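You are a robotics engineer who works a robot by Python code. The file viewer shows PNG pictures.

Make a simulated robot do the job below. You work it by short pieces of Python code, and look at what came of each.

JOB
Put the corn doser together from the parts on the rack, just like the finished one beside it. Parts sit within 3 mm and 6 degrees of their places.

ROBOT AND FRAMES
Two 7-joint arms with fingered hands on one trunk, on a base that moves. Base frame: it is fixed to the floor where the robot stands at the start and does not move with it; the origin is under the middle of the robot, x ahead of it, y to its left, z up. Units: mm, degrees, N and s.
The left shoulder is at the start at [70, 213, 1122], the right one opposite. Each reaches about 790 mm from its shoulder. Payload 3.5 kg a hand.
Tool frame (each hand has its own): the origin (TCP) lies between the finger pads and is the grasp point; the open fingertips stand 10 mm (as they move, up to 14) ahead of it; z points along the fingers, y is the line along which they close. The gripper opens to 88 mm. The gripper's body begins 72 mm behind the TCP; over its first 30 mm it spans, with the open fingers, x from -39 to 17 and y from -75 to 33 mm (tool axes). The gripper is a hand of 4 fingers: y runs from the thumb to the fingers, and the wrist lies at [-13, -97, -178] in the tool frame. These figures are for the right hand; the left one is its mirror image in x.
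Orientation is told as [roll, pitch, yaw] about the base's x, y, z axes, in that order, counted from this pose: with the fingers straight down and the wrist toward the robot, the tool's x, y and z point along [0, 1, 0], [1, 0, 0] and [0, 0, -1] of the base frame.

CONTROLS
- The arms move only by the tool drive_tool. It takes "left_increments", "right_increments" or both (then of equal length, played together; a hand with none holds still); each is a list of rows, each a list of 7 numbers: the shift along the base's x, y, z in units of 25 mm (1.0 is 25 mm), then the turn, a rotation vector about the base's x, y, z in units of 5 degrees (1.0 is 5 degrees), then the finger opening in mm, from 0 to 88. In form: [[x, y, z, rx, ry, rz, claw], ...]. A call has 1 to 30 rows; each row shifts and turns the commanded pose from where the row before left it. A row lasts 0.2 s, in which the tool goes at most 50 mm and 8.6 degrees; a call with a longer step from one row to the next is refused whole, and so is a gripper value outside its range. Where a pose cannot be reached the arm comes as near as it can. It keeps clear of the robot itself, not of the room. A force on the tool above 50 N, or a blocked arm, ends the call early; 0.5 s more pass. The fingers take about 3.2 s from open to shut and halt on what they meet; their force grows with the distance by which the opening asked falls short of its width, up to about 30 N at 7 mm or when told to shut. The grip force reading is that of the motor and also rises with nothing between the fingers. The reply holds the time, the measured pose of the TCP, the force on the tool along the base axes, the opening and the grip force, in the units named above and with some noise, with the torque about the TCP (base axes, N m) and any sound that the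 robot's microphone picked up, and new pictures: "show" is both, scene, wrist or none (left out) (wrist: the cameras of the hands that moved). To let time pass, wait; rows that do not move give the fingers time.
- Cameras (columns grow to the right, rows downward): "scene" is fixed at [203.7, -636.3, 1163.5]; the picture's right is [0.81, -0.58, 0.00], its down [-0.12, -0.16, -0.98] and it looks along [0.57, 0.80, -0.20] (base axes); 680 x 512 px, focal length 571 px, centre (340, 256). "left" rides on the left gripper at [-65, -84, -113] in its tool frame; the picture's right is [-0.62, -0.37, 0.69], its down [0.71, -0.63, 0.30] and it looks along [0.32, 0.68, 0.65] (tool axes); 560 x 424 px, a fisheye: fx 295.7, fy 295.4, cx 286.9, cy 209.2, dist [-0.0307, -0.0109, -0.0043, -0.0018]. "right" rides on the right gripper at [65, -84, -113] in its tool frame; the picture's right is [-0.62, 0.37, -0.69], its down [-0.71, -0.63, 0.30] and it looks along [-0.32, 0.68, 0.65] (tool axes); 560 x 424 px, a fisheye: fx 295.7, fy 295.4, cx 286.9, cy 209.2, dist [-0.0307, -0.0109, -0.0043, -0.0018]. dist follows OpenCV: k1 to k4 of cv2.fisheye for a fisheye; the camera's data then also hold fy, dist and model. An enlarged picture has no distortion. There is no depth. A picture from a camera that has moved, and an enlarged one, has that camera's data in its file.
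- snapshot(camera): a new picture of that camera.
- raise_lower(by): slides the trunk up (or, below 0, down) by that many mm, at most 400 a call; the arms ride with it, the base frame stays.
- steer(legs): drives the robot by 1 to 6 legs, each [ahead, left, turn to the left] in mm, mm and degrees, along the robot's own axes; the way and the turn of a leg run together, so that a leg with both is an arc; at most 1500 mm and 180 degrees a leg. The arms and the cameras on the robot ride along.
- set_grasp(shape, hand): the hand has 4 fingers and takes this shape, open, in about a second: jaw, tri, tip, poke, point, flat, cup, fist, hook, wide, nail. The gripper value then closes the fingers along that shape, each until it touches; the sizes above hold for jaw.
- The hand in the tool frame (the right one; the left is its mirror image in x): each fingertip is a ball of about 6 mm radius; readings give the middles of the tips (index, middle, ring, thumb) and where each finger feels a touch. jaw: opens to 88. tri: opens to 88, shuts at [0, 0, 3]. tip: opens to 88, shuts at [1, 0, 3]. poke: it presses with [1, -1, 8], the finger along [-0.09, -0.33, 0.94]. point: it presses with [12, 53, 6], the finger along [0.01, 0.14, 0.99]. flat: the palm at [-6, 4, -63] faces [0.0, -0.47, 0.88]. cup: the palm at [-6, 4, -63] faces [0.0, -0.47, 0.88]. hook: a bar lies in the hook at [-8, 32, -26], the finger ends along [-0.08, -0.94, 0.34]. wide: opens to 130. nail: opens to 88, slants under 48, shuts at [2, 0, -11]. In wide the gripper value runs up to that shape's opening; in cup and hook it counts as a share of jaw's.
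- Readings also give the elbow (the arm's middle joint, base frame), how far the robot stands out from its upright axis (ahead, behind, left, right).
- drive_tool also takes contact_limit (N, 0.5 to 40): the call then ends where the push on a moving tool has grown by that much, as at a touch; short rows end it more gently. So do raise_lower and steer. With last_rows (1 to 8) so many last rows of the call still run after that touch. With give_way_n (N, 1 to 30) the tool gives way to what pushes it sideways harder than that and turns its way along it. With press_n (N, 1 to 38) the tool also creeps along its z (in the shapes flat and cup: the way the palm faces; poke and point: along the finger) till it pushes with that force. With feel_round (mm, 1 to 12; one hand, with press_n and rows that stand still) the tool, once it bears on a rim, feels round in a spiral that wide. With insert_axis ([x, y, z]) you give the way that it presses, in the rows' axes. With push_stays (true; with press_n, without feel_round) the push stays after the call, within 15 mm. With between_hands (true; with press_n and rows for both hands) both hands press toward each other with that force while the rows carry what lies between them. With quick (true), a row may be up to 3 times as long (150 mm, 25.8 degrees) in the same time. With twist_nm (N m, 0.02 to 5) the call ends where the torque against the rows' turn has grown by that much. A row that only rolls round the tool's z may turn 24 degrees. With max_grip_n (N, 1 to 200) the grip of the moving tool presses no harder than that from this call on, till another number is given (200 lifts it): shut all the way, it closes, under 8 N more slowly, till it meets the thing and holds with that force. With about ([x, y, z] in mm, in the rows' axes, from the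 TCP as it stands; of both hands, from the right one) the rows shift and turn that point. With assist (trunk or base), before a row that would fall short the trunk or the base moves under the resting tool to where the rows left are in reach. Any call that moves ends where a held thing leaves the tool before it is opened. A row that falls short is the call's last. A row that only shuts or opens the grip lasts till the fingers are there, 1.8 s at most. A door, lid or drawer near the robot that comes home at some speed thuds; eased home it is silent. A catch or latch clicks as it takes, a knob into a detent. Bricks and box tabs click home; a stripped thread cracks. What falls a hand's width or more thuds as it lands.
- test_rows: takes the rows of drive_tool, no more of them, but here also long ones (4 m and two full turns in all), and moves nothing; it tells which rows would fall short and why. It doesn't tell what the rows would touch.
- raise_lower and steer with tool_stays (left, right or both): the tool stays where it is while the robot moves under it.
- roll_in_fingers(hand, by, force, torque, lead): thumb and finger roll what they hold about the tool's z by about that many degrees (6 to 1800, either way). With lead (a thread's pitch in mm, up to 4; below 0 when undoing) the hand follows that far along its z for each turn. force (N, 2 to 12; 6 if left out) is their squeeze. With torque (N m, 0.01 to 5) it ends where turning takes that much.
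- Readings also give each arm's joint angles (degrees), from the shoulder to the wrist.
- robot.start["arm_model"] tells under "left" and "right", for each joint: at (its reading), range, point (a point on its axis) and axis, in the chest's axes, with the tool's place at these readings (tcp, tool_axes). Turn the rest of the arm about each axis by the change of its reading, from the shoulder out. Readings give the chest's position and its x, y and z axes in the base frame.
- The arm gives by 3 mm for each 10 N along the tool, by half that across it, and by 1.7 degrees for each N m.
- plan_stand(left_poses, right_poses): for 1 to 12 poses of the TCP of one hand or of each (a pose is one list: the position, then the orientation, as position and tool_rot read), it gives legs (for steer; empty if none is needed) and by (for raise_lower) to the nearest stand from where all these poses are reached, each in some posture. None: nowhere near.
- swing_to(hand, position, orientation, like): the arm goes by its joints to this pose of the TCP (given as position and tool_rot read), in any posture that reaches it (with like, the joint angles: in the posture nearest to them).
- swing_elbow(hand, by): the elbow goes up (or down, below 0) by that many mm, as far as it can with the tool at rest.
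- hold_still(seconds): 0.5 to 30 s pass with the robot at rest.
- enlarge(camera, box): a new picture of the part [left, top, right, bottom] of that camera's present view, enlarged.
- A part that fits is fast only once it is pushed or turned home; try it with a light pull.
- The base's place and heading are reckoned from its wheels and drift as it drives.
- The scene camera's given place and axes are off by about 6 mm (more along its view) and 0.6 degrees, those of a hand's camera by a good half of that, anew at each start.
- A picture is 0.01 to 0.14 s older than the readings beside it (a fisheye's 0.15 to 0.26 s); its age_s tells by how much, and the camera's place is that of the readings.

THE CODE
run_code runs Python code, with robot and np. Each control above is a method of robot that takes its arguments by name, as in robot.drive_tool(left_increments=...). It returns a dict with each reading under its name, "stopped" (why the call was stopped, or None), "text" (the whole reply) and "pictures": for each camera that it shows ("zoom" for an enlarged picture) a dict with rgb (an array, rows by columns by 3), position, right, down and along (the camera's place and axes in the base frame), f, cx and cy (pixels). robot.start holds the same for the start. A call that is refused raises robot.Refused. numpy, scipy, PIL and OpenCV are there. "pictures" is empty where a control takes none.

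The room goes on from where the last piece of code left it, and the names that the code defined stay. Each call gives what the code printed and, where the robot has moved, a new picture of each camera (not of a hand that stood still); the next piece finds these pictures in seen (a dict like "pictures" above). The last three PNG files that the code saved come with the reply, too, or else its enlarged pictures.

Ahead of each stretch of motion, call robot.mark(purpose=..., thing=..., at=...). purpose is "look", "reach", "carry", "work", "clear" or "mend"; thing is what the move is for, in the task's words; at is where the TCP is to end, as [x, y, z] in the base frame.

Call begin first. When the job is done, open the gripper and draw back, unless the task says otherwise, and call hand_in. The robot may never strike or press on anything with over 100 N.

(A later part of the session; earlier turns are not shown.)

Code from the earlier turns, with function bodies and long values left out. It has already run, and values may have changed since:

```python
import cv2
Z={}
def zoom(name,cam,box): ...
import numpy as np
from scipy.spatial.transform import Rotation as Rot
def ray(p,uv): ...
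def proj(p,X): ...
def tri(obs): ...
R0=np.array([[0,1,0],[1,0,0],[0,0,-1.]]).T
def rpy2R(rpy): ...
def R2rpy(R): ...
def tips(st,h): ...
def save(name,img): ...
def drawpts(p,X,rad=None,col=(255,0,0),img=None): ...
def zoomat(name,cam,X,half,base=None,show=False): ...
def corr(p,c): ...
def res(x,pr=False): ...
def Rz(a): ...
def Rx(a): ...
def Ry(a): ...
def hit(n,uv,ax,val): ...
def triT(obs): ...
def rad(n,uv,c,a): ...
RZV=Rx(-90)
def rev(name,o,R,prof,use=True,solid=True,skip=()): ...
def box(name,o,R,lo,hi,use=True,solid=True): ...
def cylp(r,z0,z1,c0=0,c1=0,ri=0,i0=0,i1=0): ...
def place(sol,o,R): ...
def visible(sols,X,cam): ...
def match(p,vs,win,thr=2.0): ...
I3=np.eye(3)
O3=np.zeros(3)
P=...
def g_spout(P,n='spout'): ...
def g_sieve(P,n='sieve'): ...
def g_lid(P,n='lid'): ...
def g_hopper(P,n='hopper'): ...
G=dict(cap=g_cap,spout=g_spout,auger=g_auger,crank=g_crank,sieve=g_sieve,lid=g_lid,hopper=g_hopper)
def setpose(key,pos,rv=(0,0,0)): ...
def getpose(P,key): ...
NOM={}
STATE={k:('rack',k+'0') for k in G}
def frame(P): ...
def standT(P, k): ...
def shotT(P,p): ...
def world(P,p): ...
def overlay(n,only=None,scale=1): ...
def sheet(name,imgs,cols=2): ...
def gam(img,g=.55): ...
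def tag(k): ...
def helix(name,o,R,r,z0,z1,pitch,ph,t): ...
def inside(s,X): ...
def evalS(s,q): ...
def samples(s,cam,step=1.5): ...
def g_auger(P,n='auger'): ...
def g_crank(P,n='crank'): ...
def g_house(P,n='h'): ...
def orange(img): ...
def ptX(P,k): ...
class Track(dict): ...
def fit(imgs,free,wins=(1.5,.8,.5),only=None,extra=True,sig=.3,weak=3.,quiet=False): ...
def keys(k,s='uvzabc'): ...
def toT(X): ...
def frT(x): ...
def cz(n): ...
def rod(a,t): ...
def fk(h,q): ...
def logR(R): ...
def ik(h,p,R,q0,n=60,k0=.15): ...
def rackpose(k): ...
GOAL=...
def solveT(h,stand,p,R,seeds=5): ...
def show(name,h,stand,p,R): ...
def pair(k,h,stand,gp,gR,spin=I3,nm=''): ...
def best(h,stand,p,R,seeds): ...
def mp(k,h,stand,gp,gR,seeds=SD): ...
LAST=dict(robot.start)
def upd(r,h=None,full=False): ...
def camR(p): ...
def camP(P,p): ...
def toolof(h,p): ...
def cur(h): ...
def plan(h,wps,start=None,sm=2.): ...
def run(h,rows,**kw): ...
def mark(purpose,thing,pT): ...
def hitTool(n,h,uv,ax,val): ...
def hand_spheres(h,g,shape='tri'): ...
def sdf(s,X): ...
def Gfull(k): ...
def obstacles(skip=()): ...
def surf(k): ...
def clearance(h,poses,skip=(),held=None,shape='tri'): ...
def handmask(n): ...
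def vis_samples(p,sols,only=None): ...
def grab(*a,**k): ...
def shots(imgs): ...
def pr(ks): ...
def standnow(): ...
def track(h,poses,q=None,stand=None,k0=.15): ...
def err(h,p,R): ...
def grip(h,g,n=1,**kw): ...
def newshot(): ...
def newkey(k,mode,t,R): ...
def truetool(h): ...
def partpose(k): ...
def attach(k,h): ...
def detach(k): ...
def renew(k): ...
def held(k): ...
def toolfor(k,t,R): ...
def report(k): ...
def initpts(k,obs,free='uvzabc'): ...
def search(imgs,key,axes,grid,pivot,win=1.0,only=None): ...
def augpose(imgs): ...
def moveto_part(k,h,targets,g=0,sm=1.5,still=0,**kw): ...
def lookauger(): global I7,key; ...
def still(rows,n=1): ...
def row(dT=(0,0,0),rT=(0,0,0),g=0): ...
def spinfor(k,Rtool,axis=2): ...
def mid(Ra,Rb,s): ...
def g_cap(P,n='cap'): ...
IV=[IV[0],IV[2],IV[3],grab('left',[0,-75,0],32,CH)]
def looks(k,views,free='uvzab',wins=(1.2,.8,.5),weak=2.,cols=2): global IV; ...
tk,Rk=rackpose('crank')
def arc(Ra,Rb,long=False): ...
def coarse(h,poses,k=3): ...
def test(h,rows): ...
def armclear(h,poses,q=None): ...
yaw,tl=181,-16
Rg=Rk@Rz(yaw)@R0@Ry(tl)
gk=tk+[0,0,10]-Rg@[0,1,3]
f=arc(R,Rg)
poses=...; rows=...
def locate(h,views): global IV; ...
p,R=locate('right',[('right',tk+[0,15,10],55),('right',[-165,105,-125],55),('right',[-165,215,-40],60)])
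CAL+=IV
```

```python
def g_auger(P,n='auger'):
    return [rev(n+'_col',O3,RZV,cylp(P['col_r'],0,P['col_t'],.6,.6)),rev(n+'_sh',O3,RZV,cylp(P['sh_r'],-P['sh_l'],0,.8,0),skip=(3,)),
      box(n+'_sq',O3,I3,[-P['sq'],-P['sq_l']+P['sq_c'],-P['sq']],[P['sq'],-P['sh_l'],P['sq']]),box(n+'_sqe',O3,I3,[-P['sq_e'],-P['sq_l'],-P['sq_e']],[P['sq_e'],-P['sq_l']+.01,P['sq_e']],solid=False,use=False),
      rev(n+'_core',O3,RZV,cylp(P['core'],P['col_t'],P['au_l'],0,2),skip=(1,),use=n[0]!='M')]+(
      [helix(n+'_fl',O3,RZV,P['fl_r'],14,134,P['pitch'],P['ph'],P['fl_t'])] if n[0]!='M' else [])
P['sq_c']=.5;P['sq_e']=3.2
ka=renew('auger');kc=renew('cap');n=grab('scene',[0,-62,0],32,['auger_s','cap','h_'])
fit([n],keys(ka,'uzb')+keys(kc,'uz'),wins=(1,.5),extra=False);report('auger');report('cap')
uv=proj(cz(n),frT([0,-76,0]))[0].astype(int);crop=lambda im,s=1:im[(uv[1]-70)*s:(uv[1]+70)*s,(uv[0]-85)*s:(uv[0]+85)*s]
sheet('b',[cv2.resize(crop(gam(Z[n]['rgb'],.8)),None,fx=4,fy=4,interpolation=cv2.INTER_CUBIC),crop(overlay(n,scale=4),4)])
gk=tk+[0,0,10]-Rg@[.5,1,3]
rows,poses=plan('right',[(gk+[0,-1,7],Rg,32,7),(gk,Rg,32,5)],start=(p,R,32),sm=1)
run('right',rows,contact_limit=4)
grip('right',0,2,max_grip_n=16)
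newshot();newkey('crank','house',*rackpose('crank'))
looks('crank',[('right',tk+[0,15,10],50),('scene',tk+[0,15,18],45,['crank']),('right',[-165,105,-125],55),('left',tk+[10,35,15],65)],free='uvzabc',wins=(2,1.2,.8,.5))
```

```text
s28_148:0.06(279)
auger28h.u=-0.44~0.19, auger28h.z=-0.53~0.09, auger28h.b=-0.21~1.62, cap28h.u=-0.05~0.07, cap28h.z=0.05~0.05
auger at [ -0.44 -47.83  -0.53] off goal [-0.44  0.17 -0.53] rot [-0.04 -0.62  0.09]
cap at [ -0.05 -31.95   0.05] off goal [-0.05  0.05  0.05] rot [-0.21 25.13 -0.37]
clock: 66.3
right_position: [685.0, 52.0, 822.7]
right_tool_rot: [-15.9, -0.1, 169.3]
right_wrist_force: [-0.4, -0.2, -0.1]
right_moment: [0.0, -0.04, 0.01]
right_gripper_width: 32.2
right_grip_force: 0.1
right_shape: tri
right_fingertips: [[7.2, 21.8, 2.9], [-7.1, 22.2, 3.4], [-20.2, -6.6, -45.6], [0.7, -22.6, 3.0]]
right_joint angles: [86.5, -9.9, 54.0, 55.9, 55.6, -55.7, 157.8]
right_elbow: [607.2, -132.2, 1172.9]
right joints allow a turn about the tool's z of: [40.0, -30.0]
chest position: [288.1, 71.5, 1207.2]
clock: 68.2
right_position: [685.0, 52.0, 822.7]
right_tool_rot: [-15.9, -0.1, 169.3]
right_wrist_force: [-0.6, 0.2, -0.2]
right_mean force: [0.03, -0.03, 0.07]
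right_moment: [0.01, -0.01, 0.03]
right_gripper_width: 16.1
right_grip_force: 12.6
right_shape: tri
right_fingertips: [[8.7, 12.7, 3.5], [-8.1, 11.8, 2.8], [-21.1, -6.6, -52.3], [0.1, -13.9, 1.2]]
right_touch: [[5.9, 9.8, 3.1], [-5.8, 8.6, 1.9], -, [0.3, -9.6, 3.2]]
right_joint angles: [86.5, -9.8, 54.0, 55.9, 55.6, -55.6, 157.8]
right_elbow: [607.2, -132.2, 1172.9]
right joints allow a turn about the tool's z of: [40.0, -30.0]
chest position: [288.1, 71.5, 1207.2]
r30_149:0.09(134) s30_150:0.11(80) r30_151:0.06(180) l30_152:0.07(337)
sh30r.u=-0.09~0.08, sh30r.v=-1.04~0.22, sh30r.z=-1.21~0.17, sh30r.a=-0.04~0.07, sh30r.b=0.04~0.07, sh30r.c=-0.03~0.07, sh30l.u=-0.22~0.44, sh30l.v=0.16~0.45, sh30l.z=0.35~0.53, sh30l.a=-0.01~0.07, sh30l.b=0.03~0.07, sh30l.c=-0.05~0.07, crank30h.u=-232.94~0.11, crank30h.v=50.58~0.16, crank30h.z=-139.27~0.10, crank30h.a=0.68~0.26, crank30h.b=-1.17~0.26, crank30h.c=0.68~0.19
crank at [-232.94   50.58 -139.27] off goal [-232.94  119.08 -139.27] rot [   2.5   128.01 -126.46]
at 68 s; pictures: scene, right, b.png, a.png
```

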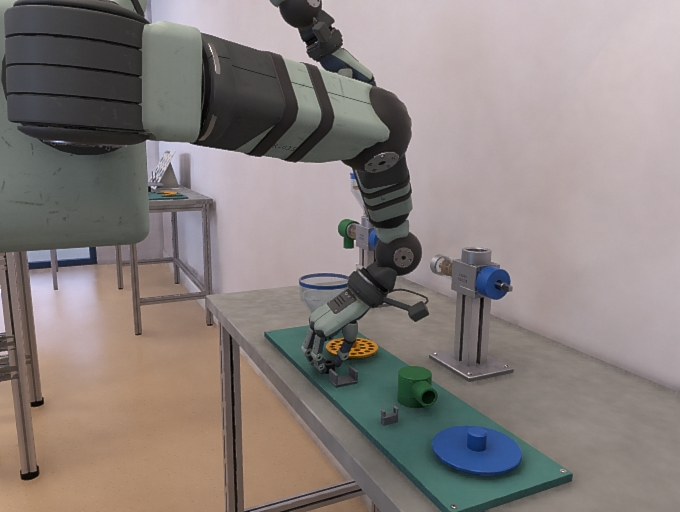

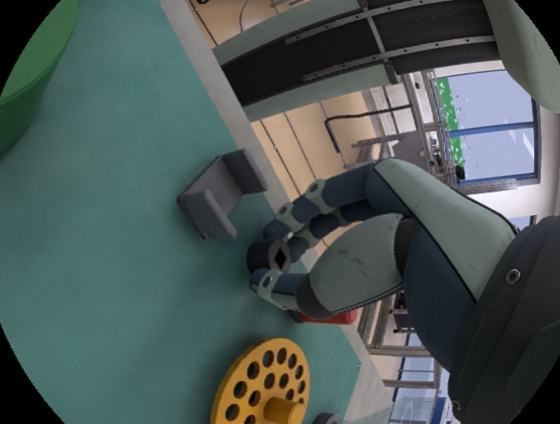

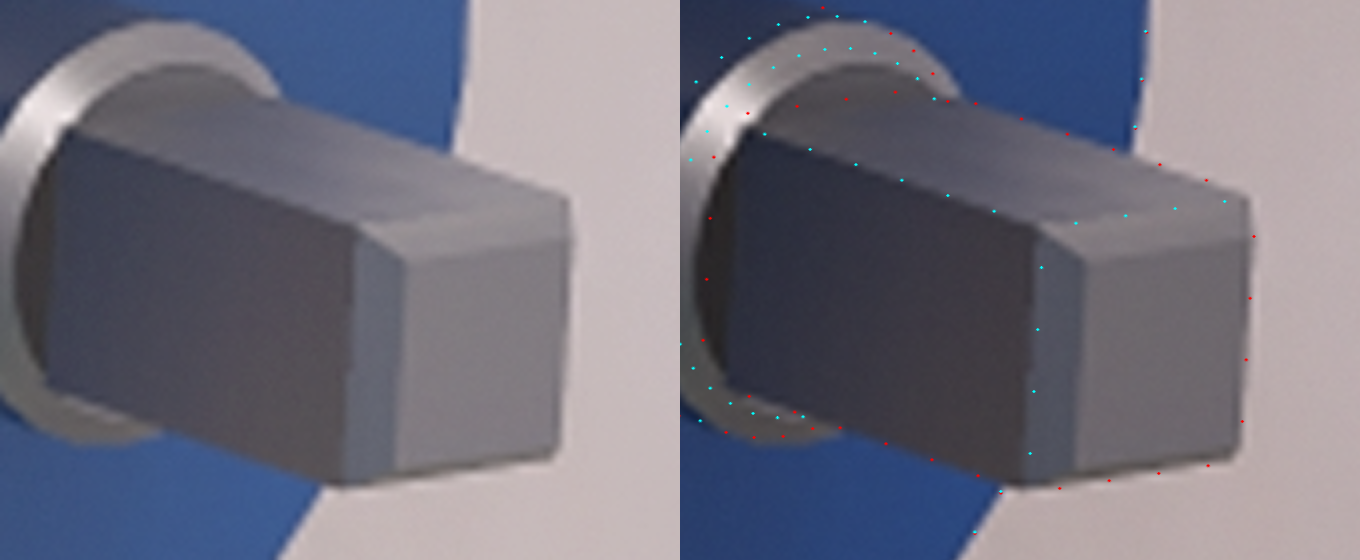

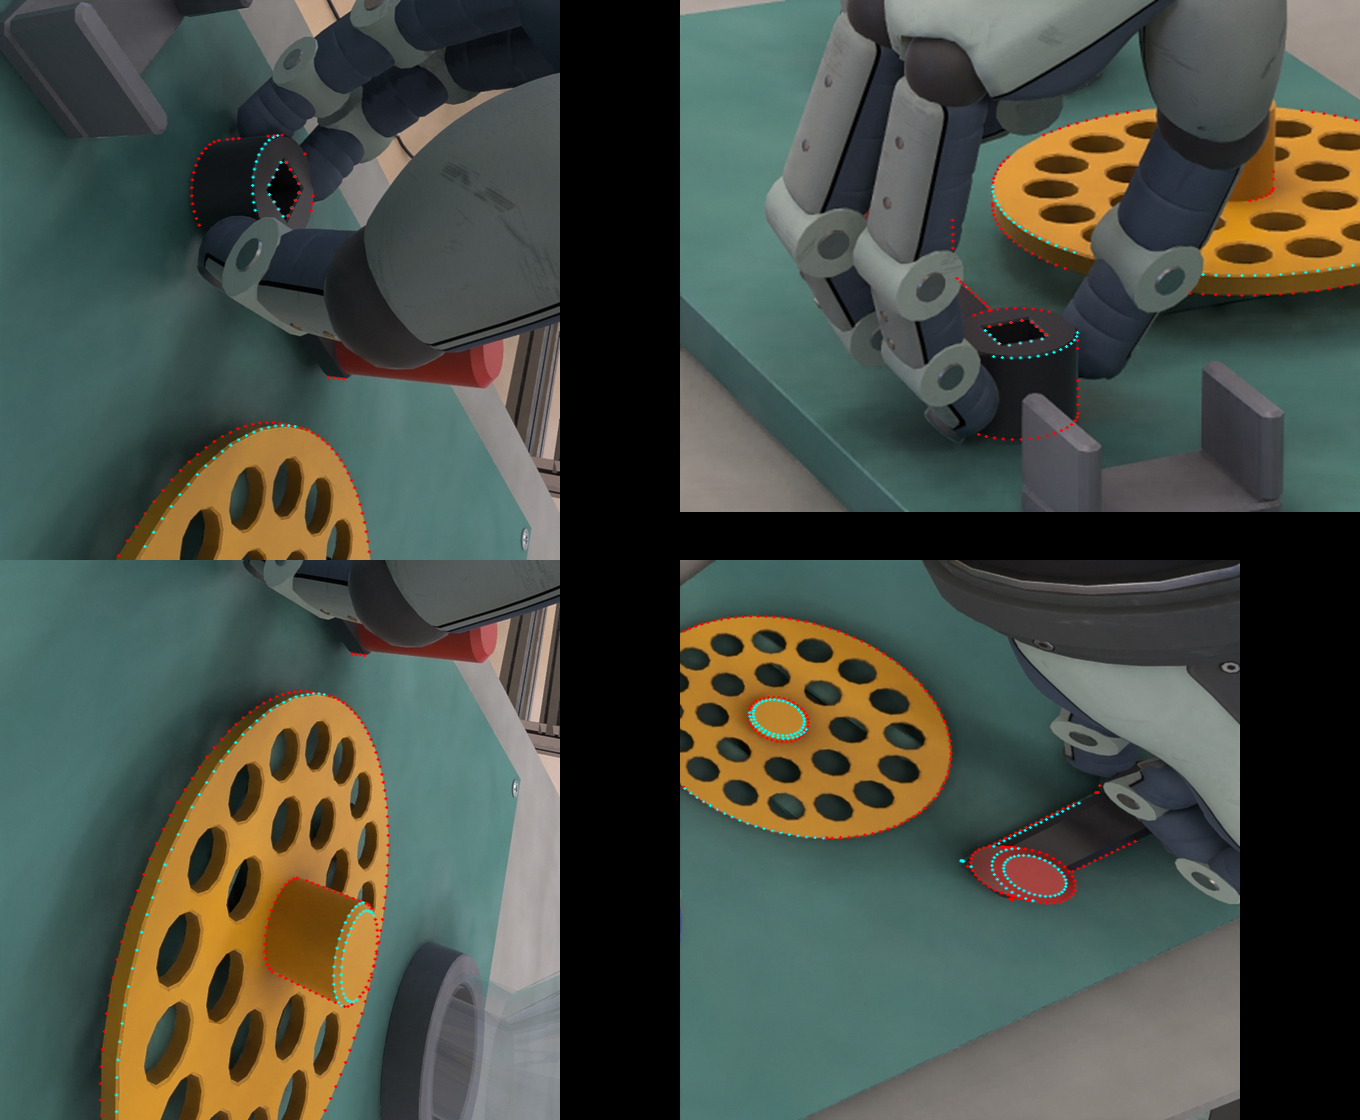

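```python
G['auger']=g_auger;P.update(sq_l=34.,sq_c=.9)
attach('crank','right');print(held('crank'))
Rcr=Ry(-.5)@GOAL['crank'][1];ax=np.array([-.35,0,-.55])
p0,Rc=truetool('right');p1,R1=toolfor('crank',ax+[0,-89,0],Rcr)
rows,poses=plan('right',[(p0+[0,0,22],Rc,0,10),(p0+[0,-12,55],f(.96),0,20),(gk+[5,-65,115],f(.78),0,28),(p1+[-105,-45,30],f(.3),0,28),(p1+[-8,-22,0],R1,0,24),(p1,R1,0,10)],start=(p0,Rc,0),sm=2)
clearance('right',poses,held=held('crank'));armclear('right',poses);r=test('right',coarse('right',poses,2));print(len(rows))
```

```text
('crank', array([ 3.02,  0.37, 10.82]), array([[ 0.  , -0.97, -0.26],
       [-1.  , -0.01,  0.02],
       [-0.02,  0.26, -0.97]]))
2:rack/0:rack 4:rack/3:rack 12:rack/10:rack 23:rack/21:sieve 38:rack/33:sieve 55:rack/50:sieve 71:rack/67:sieve 85:rack/83:rack 97:spout/95:spout 96:spout/95:spout 92:spout/91:spout 88:spout/87:spout 85:spout/85:spout 82:spout/86:spout 83:spout/89:spout 85:spout/85:spout 87:spout/83:spout 92:spout/84:spout 99:spout_tube/85:spout 106:spout_tube/86:spout 107:auger_sq/88:spout 98:auger_sq/87:spout 87:auger_sq/85:auger_sq 76:auger_sq/74:auger_sq 66:auger_sq/63:auger_sq 56:auger_sqe/53:auger_sqe 47:auger_sqe/44:auger_sqe 39:auger_sqe/37:auger_sqe 33:auger_sqe/31:auger_sqe 26:auger_sqe/25:auger_sqe 18:auger_sqe/17:auger_sqe 11:auger_sqe/11:auger_sqe 9:auger_sqe/9:auger_sqe
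margins [11, 11, 12, 13, 14, 15, 16, 18, 19, 20, 23, 25, 27, 25, 22, 21, 19, 19, 20, 22, 24, 28, 31, 36, 41, 46, 53, 56, 51, 49, 49, 49, 50] end [ 79.  36.  53.  67. -34. -15.  -6.]
arm 58:h_sock 58:h_sock 59:h_sock 62:h_sock 72:h_sock 90:h_sock 113:h_sock 138:h_sock 164:h_sock 186:h_sock 201:h_sock 211:h_sock 220:h_sock 229:h_sock 237:h_sock 236:spout 234:spout 229:spout_tube 222:lid_k 210:lid_k 198:lid_k 184:lid_k 169:lid_k 154:lid_k 141:lid_k 129:lid_k 119:lid_k 111:lid_k 108:lid_k 106:lid_k 105:lid_k 105:lid_k 104:lid_k
16 rows: every row is in reach
32
at 68 s; pictures: scene
```

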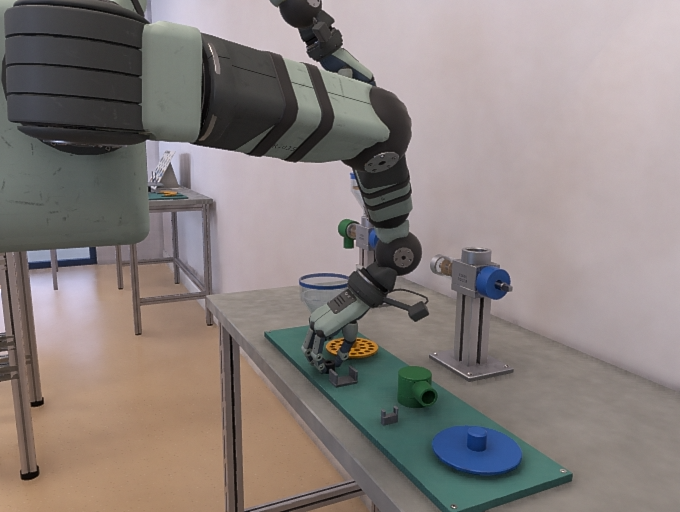

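```python
rows,poses=plan('right',[(p0+[0,0,20],Rc,0,11),(p0+[0,-12,55],f(.93),0,22,8.4),(gk+[5,-65,115],f(.76),0,28,8.4),(p1+[-105,-45,30],f(.33),0,28,8.4),(p1+[-10,-22,2],mid(R1,f(.33),.12),0,24,8.4),(p1,R1,0,13)],start=(p0,Rc,0),sm=2)
print(len(rows));clearance('right',poses,held=held('crank'));r=test('right',rows)
assert 'every row' in r['text'] and len(rows)<=28
mark('carry','crank',toolfor('crank',ax+[0,-68.3,0],Rcr)[0]);run('right',still(rows,2))
KH=['crank','cap','h_','auger_s']
VK=[('right',[0,-80,-8],45,KH),('right',[0,0,10],55,['h_','cap']),('left',[0,-85,-20],42,KH),('scene',[0,-90,-20],50,['none']),('left',[0,20,0],80,['h_','cap'])]
looks('crank',VK,free='uvzabc',wins=(2,1.2,.8,.5))
```

```text
27
2:rack/0:rack 4:rack/3:rack 13:rack/11:rack 26:rack/24:sieve 44:rack/40:sieve 63:rack/60:sieve 81:rack/78:rack 96:spout/95:spout 95:spout/94:spout 90:spout/90:spout 87:spout/85:spout 82:spout/86:spout 83:spout/89:spout 85:spout/85:spout 89:spout/84:spout 97:spout_tube/86:spout 107:spout_tube/88:spout 105:auger_sq/89:spout 94:auger_sq/88:spout 81:auger_sq/79:auger_sq 69:auger_sq/67:auger_sq 58:auger_sqe/55:auger_sqe 47:auger_sqe/44:auger_sqe 38:auger_sqe/36:auger_sqe 30:auger_sqe/28:auger_sqe 20:auger_sqe/19:auger_sqe 12:auger_sqe/11:auger_sqe 9:auger_sqe/9:auger_sqe
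27 rows: every row is in reach
clock: 74.2
right_position: [886.2, -135.2, 950.8]
right_tool_rot: [74.7, -1.1, -11.4]
right_wrist_force: [-0.4, 0.2, -0.7]
right_mean force: [0.32, 0.49, 0.01]
right_moment: [0.0, 0.04, 0.0]
right_gripper_width: 13.7
right_grip_force: 15.8
right_shape: tri
right_fingertips: [[7.3, 12.0, 3.1], [-7.2, 11.7, 3.3], [-20.7, -3.2, -54.7], [-0.7, -13.8, 1.8]]
right_touch: [[4.7, 9.5, 2.3], [-5.9, 9.0, 1.9], -, [-0.9, -11.2, 1.7]]
right_joint angles: [82.7, 34.4, 44.7, 67.6, -39.3, -11.8, -1.4]
right_elbow: [533.0, -342.3, 1158.7]
right joints allow a turn about the tool's z of: [110.0, -30.0]
chest position: [288.1, 69.6, 1208.9]
r31_153:0.09(306) r31_154:0.06(542) l31_155:0.09(365) l31_157:0.10(609)
sh31l.u=-0.51~0.32, sh31l.v=1.33~0.26, sh31l.z=-0.67~0.32, sh31l.a=0.10~0.05, sh31l.b=0.06~0.06, sh31l.c=-0.06~0.05, sh31r.u=0.63~0.12, sh31r.v=0.68~0.12, sh31r.z=-0.99~0.10, sh31r.a=0.03~0.04, sh31r.b=-0.02~0.06, sh31r.c=-0.03~0.04, crank31r.u=2.11~0.17, crank31r.v=0.05~0.19, crank31r.z=10.81~0.18, crank31r.a=-0.40~0.62, crank31r.b=0.68~0.36, crank31r.c=-0.82~0.35
crank at [ -1.29 -87.05   0.23] off goal [ -1.29 -18.55   0.23] rot [ 0.47 -1.4  -0.15]
at 74 s; pictures: scene, right, a.png
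```

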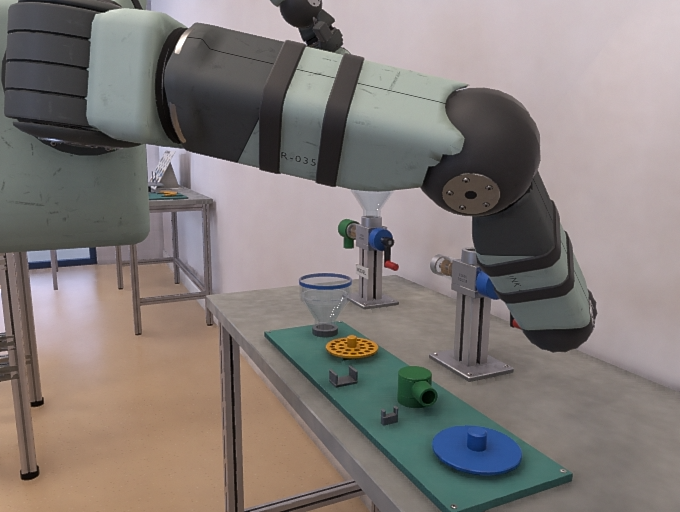

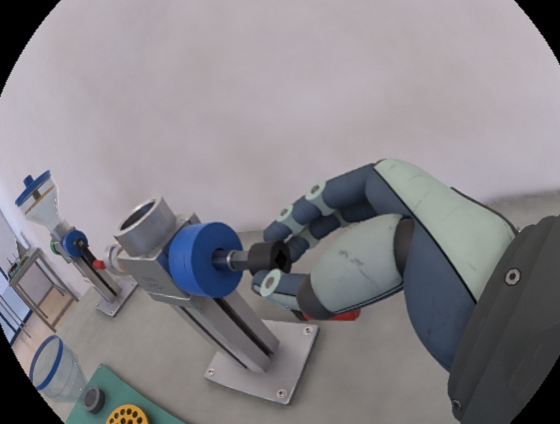

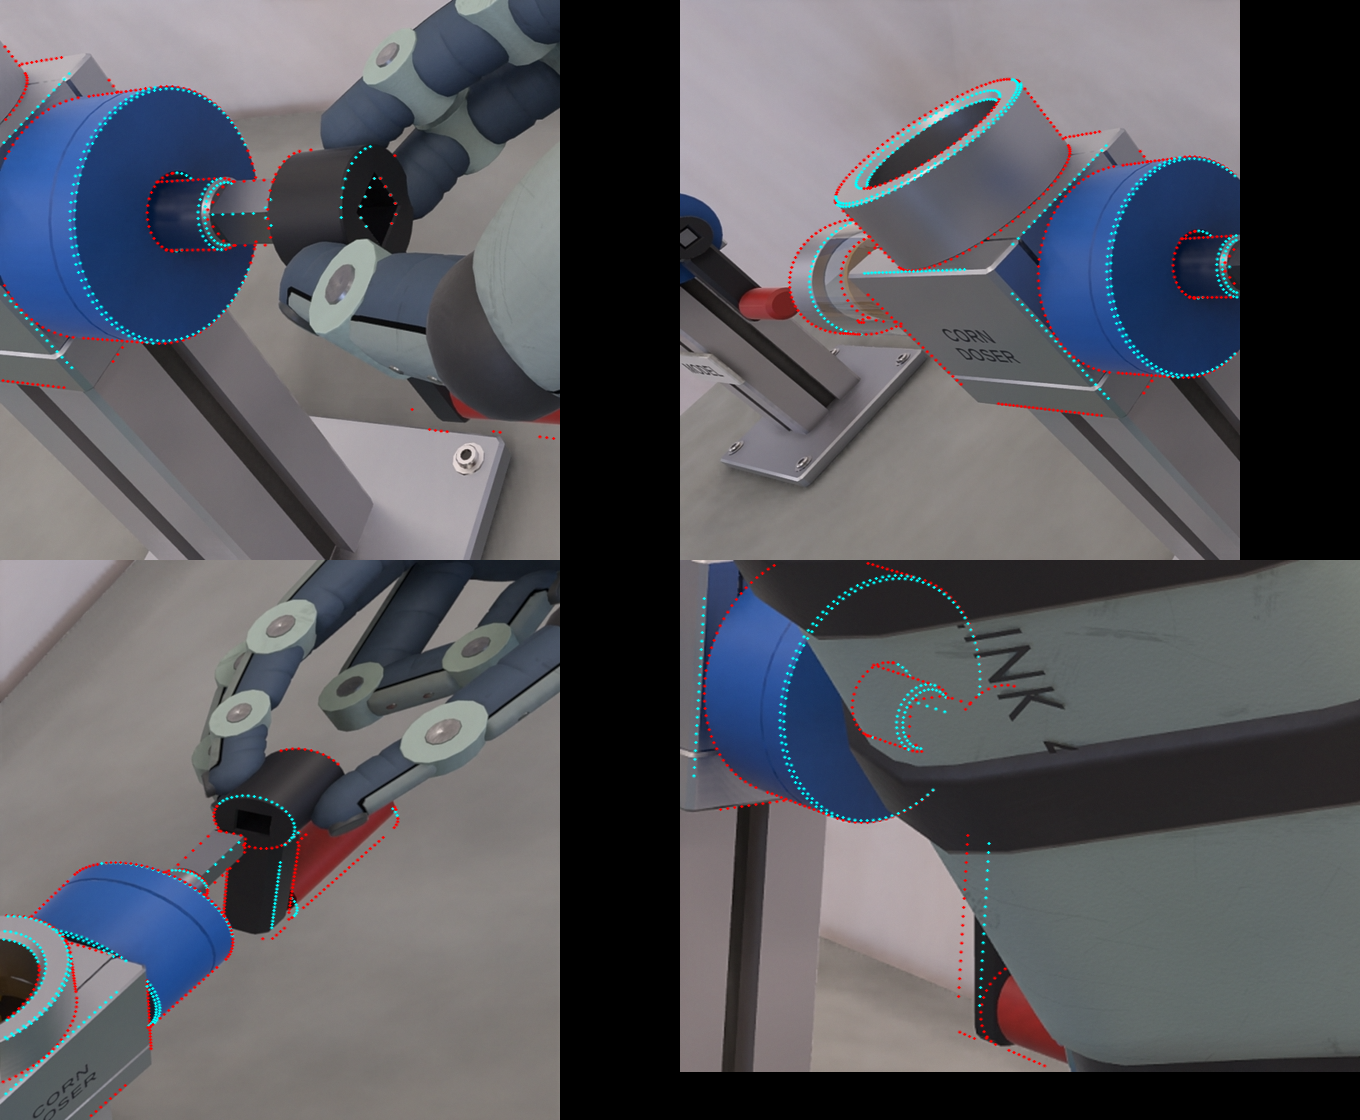

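```python
def g_crank(P,n='crank'):
    return [rev(n+'_hub',O3,I3,cylp(P['hub_r'],0,P['hub_h'])),rev(n+'_hd',[0,P['cr_l'],0],I3,cylp(P['hd_r'],P['arm_t'],P['hd_h'],0,2)),
      box(n+'_arm',O3,I3,[-P['arm_w'],10,1.8],[P['arm_w'],P['cr_l']+4.5,P['arm_t']-1.8]),box(n+'_arm2',O3,I3,[-P['arm_w']+1.8,8,0],[P['arm_w']-1.8,P['cr_l']+4.5,P['arm_t']],use=False),
      box(n+'_hole',O3,I3,[-P['hole'],-P['hole'],P['hub_h']],[P['hole'],P['hole'],P['hub_h']+.01],solid=False),
      box(n+'_hole2',O3,I3,[-P['hole'],-P['hole'],-.01],[P['hole'],P['hole'],0],solid=False)]
G['crank']=g_crank
def nudge(k,rT=(0,0,0),dT=(0,0,0)):
    mode,key=STATE[k];t,R=partpose(k);R=Rot.from_rotvec(np.radians(rT)).as_matrix()@R;t=t+dT
    if mode in('left','right'):p,Rt=truetool(mode);t=Rt.T@(t-p);R=Rt.T@R
    setpose(key,t);NOM[key]=R
def bright(n,g=.6): Z[n]['rgb']=gam(Z[n]['rgb'],g);Z[n]['cache']={};Z[n]['occ'][:,3]-=1.5;return n
nudge('crank',(0,-3.5,0))
IK=[bright(grab('right',[0,-85,0],25,KH)),bright(grab('right',[0,-105,-45],30,KH)),bright(grab('left',[0,-92,-18],30,KH)),IV[1],IV[4],IV[2]]
key=STATE['crank'][1]
fit(IK,shots(IK)+keys(key),wins=(1.5,1,.6,.4),extra=False);report('crank')
fit(IK,shots(IK)+keys(key)+keys(STATE['auger'][1],'uzb'),wins=(.5,.4),extra=False);report('crank');report('auger')
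sheet('a',[overlay(n) for n in IK[:3]]+[overlay(IV[3])])
```

```text
r31_158:0.08(188) r31_159:0.07(29) l31_160:0.07(310) r31_154:0.06(531) l31_157:0.10(606) l31_155:0.07(419)
sh31l.u=-0.32~0.30, sh31l.v=1.34~0.24, sh31l.z=-0.62~0.31, sh31l.a=0.12~0.05, sh31l.b=0.06~0.06, sh31l.c=-0.11~0.05, sh31r.u=0.60~0.12, sh31r.v=0.60~0.12, sh31r.z=-0.93~0.10, sh31r.a=0.01~0.04, sh31r.b=-0.02~0.06, sh31r.c=-0.01~0.04, crank31r.u=1.85~0.12, crank31r.v=-0.10~0.13, crank31r.z=10.86~0.15, crank31r.a=1.27~0.27, crank31r.b=-2.54~0.17, crank31r.c=0.78~0.12
crank at [ -1.45 -87.14   0.02] off goal [ -1.45 -18.64   0.02] rot [-2.04 -3.76  0.95]
r31_158:0.07(189) r31_159:0.08(30) l31_160:0.05(311) r31_154:0.06(530) l31_157:0.10(607) l31_155:0.07(425)
sh31l.u=-0.46~0.30, sh31l.v=1.22~0.25, sh31l.z=-0.61~0.31, sh31l.a=0.13~0.05, sh31l.b=0.06~0.06, sh31l.c=-0.06~0.05, sh31r.u=0.64~0.12, sh31r.v=0.62~0.12, sh31r.z=-0.93~0.10, sh31r.a=-0.00~0.04, sh31r.b=-0.03~0.06, sh31r.c=-0.01~0.04, crank31r.u=1.85~0.12, crank31r.v=-0.08~0.13, crank31r.z=10.87~0.16, crank31r.a=1.28~0.28, crank31r.b=-2.52~0.17, crank31r.c=0.77~0.12, auger28h.u=-0.08~0.11, auger28h.z=-0.66~0.14, auger28h.b=0.20~1.59
crank at [ -1.39 -87.11   0.02] off goal [ -1.39 -18.61   0.02] rot [-2.03 -3.77  0.97]
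auger at [ -0.08 -47.83  -0.66] off goal [-0.08  0.17 -0.66] rot [-0.04 -0.21  0.09]
at 74 s; pictures: a.png
```

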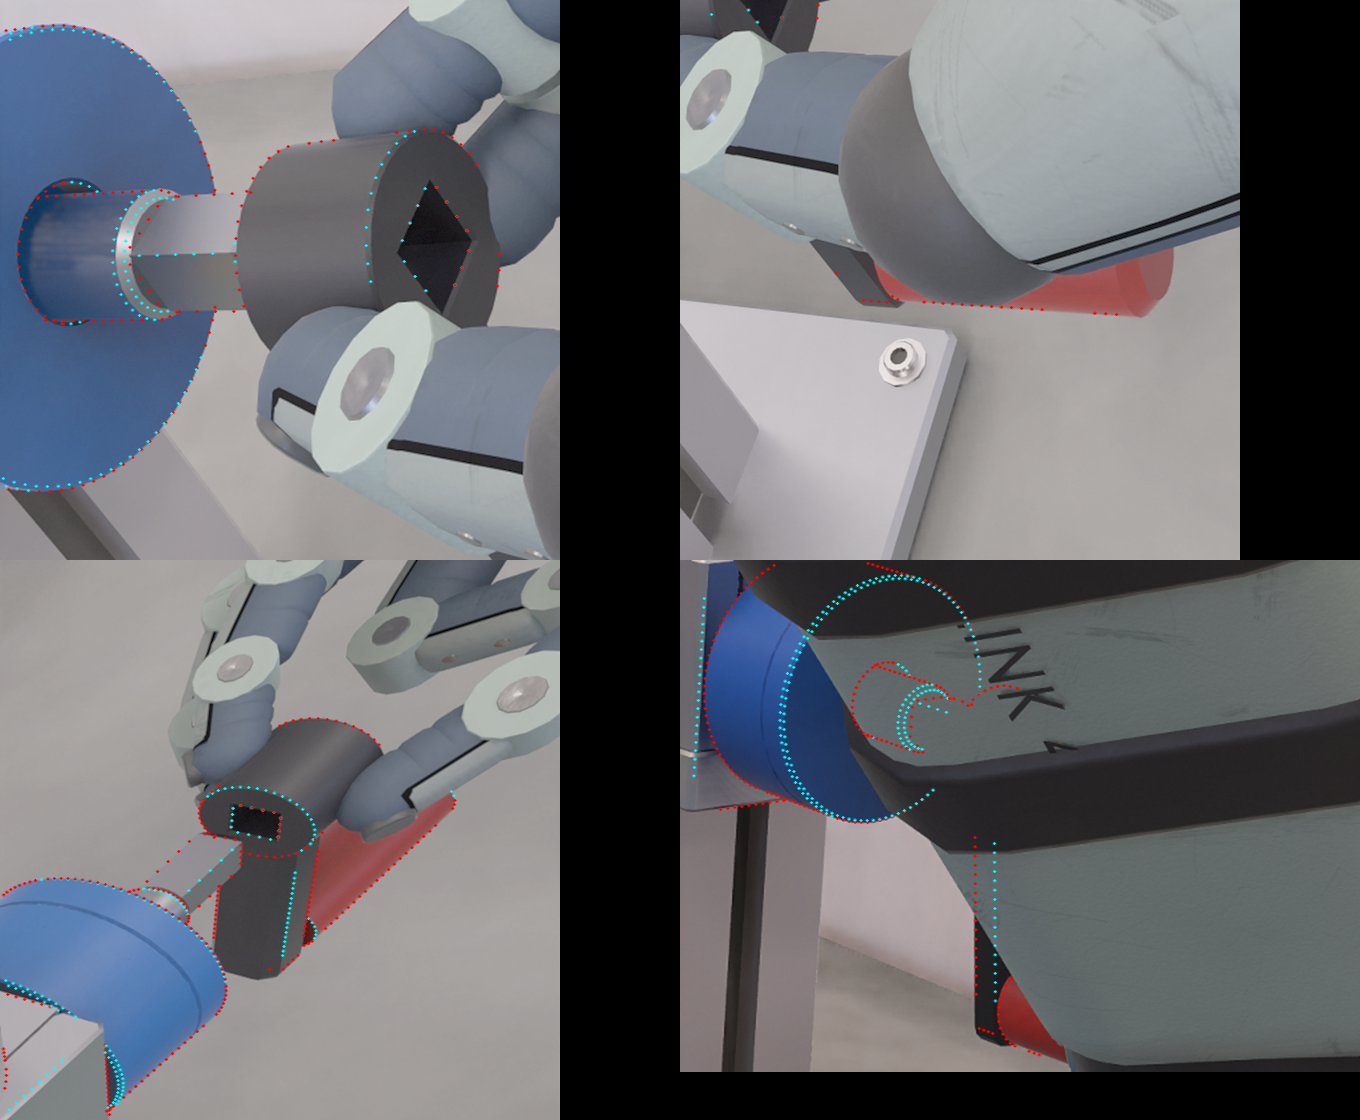

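```python
ax=np.array([-.15,0,-.62]);Rcr=Ry(-.3)@GOAL['crank'][1]
rows,poses=moveto_part('crank','right',[(ax+[0,-83.7,0],Rcr,2)],sm=1)
run('right',still(rows,2),contact_limit=3)
def lookcrank(v):
    global IK
    newshot();key=renew('crank')
    IK=[bright(grab('right',[0,v+2,0],25,KH)),bright(grab('right',[0,v-18,-45],30,KH)),bright(grab('left',[0,v-5,-18],32,KH)),grab('right',[0,0,10],55,['h_','cap']),grab('left',[0,20,0],80,['h_','cap'])]
    fit(IK[3:],shots(IK),wins=(2.5,1.5,.8),extra=False,quiet=True)
    fit(IK,shots(IK)+keys(key),wins=(2,1.5,1,.6,.4),extra=False,weak=2);report('crank');print(held('crank')[1])
    sheet('a',[overlay(n) for n in IK[:3]],3)
lookcrank(-84)
```

```text
clock: 76.0
right_position: [888.5, -132.8, 949.6]
right_tool_rot: [76.2, 2.7, -12.3]
right_wrist_force: [0.6, 0.7, 0.5]
right_mean force: [0.09, 0.11, -0.17]
right_moment: [-0.02, 0.0, 0.0]
right_gripper_width: 13.3
right_grip_force: 16.0
right_shape: tri
right_fingertips: [[7.3, 12.0, 3.1], [-7.2, 11.7, 3.3], [-20.7, -3.2, -54.7], [-0.2, -13.0, 3.3]]
right_touch: [[5.5, 9.2, 2.7], [-4.4, 9.2, 1.8], -, [-0.1, -11.6, 2.9]]
right_joint angles: [82.6, 34.3, 45.5, 67.8, -37.4, -11.7, 2.1]
right_elbow: [534.6, -341.8, 1156.2]
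right joints allow a turn about the tool's z of: [100.0, -30.0]
chest position: [288.2, 69.7, 1208.9]
r32_161:0.05(210) r32_162:0.05(56) l32_163:0.06(353) r32_164:0.06(501) l32_165:0.11(602)
sh32r.u=0.84~0.11, sh32r.v=0.22~0.12, sh32r.z=0.90~0.10, sh32r.a=0.03~0.05, sh32r.b=0.02~0.06, sh32r.c=-0.07~0.04, sh32l.u=-0.44~0.31, sh32l.v=1.11~0.25, sh32l.z=-0.61~0.32, sh32l.a=0.13~0.05, sh32l.b=0.06~0.06, sh32l.c=-0.05~0.05, crank32r.u=2.60~0.11, crank32r.v=-0.11~0.13, crank32r.z=11.12~0.15, crank32r.a=-1.14~0.28, crank32r.b=-0.39~0.15, crank32r.c=3.06~0.13
crank at [  0.98 -84.54  -0.48] off goal [  0.98 -16.04  -0.48] rot [-0.61  2.71 -1.79]
[ 2.6  -0.11 11.12]
at 76 s; pictures: scene, right, a.png
```

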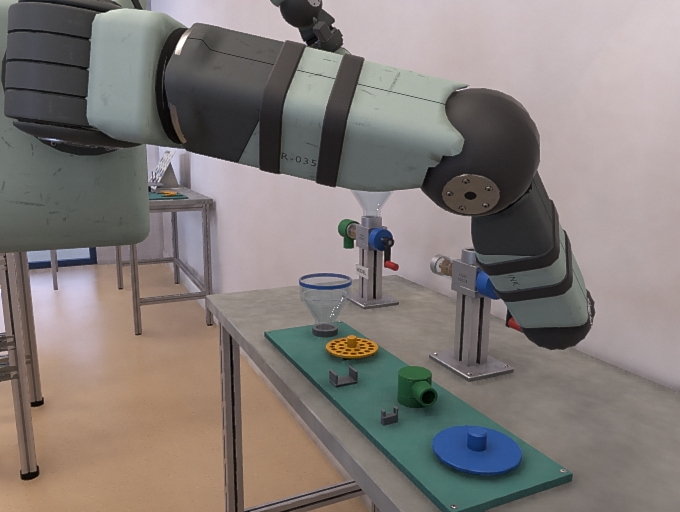

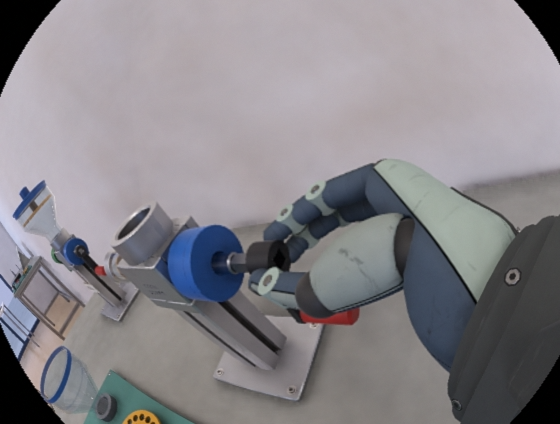

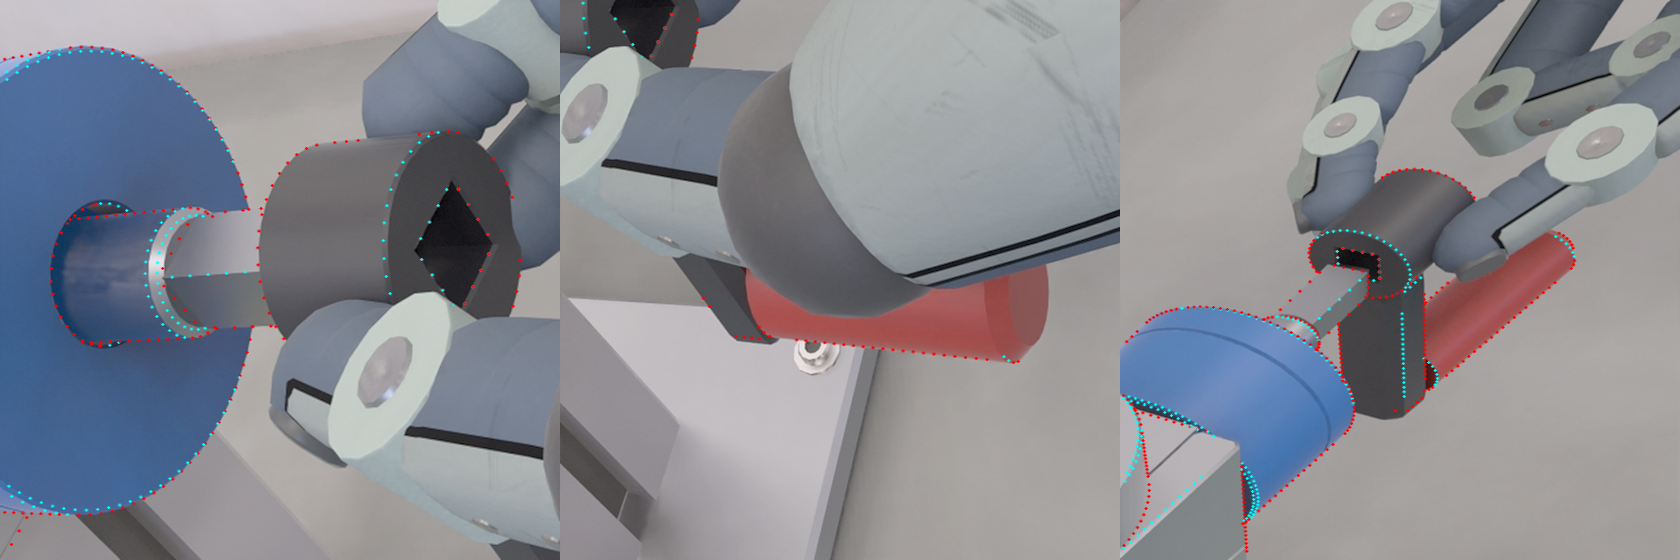

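```python
Rh=Rot.from_rotvec(np.radians([-.2,1.,-.6])).as_matrix()@Rcr
rows,poses=moveto_part('crank','right',[(ax+[.1,-83.6,0.1],Rh,1.2),(ax+[.1,-80,0.1],Rh,1.5),(ax+[0,-72,0.1],Rh,2.5)],sm=.6)
run('right',still(rows,2),contact_limit=4)
lookcrank(-74)
```

```text
clock: 78.2
right_position: [889.3, -121.4, 950.4]
right_tool_rot: [77.0, 1.0, -10.9]
right_wrist_force: [0.2, -0.5, -0.4]
right_mean force: [-0.27, 0.32, -0.42]
right_moment: [-0.02, 0.01, 0.04]
right_gripper_width: 13.3
right_grip_force: 15.8
right_shape: tri
right_fingertips: [[7.3, 12.0, 3.1], [-7.2, 11.7, 3.3], [-20.7, -3.2, -54.7], [-0.2, -13.0, 3.3]]
right_touch: [[5.7, 8.8, 3.1], [-5.0, 9.2, 1.8], -, [-0.1, -11.2, 2.4]]
right_joint angles: [81.2, 32.7, 46.2, 66.3, -39.3, -12.2, 1.2]
right_elbow: [540.3, -337.3, 1149.2]
right joints allow a turn about the tool's z of: [100.0, -30.0]
chest position: [288.3, 69.7, 1208.9]
r33_166:0.06(193) r33_167:0.04(78) l33_168:0.07(358) r33_169:0.06(518) l33_170:0.11(596)
sh33r.u=-0.74~0.11, sh33r.v=1.46~0.12, sh33r.z=0.71~0.09, sh33r.a=0.03~0.04, sh33r.b=-0.04~0.06, sh33r.c=0.00~0.04, sh33l.u=-0.66~0.31, sh33l.v=1.05~0.26, sh33l.z=-0.60~0.31, sh33l.a=0.12~0.05, sh33l.b=0.05~0.06, sh33l.c=-0.03~0.05, crank33r.u=2.58~0.11, crank33r.v=-0.00~0.13, crank33r.z=11.09~0.15, crank33r.a=-0.10~0.26, crank33r.b=-0.33~0.14, crank33r.c=0.44~0.13
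crank at [ -1.2  -71.87   0.31] off goal [-1.2  -3.37  0.31] rot [-0.32  1.35 -0.6 ]
[ 2.58 -0.   11.09]
at 78 s; pictures: scene, right, a.png
```

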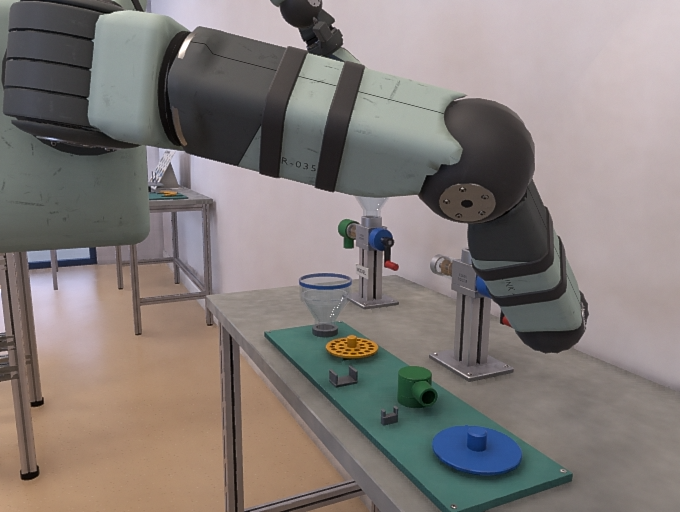

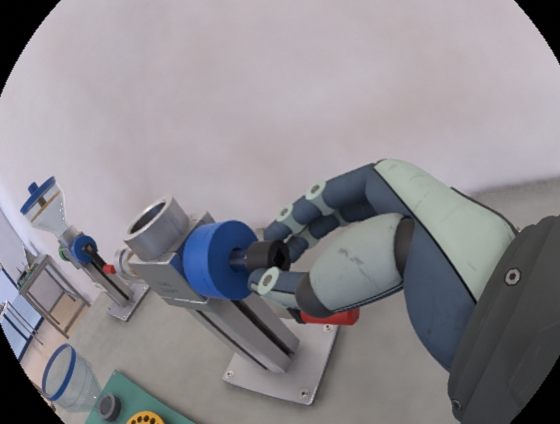

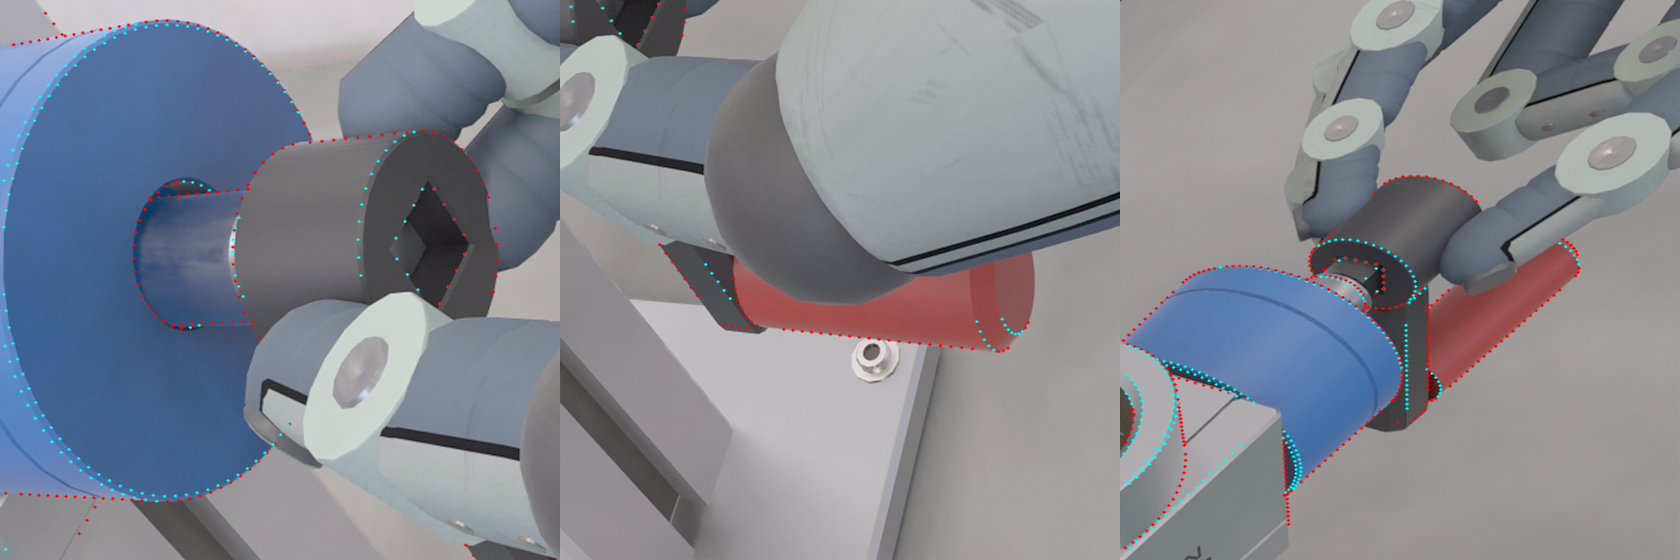

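```python
mark('work','crank',toolfor('crank',ax+[0,-68.3,0],Rcr)[0])
run('right',[row([.8,1.8,-.5],[.2,-1,.4])]+[row([0,1.6,0])]*5+[row()]*2,contact_limit=12)
lookcrank(-69)
```

```text
clock: 80.0
right_position: [890.2, -117.5, 949.5]
right_tool_rot: [77.1, -0.1, -11.0]
right_wrist_force: [-2.0, -7.7, 0.7]
right_mean force: [-2.47, -7.4, 0.47]
right_moment: [0.0, 0.02, 0.03]
right_gripper_width: 13.6
right_grip_force: 15.6
right_shape: tri
right_fingertips: [[7.3, 12.0, 3.1], [-7.3, 10.6, 1.7], [-20.7, -3.2, -54.7], [-0.2, -13.0, 3.3]]
right_touch: [[5.9, 9.4, 3.3], [-4.8, 7.4, 2.8], -, [-0.6, -11.2, 2.8]]
right_joint angles: [80.5, 31.7, 46.5, 65.4, -39.8, -11.4, 0.5]
right_elbow: [542.6, -333.0, 1147.4]
right joints allow a turn about the tool's z of: [100.0, -30.0]
chest position: [285.8, 68.3, 1208.1]
heard: snap
r34_171:0.07(181) r34_172:0.06(50) l34_173:0.08(347) r34_174:0.06(532) l34_175:0.11(608)
sh34l.u=0.85~0.30, sh34l.v=-0.13~0.26, sh34l.z=0.80~0.31, sh34l.a=0.07~0.05, sh34l.b=-0.07~0.06, sh34l.c=0.02~0.05, sh34r.u=0.79~0.11, sh34r.v=0.04~0.12, sh34r.z=-0.19~0.09, sh34r.a=-0.05~0.04, sh34r.b=-0.01~0.06, sh34r.c=-0.03~0.04, crank34r.u=2.57~0.12, crank34r.v=-0.33~0.14, crank34r.z=10.09~0.15, crank34r.a=1.16~0.30, crank34r.b=0.07~0.17, crank34r.c=0.15~0.15
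crank at [ -0.07 -68.31  -0.67] off goal [-0.07  0.19 -0.67] rot [-0.12  0.6   0.36]
[ 2.57 -0.33 10.09]
at 80 s; pictures: scene, right, a.png
```

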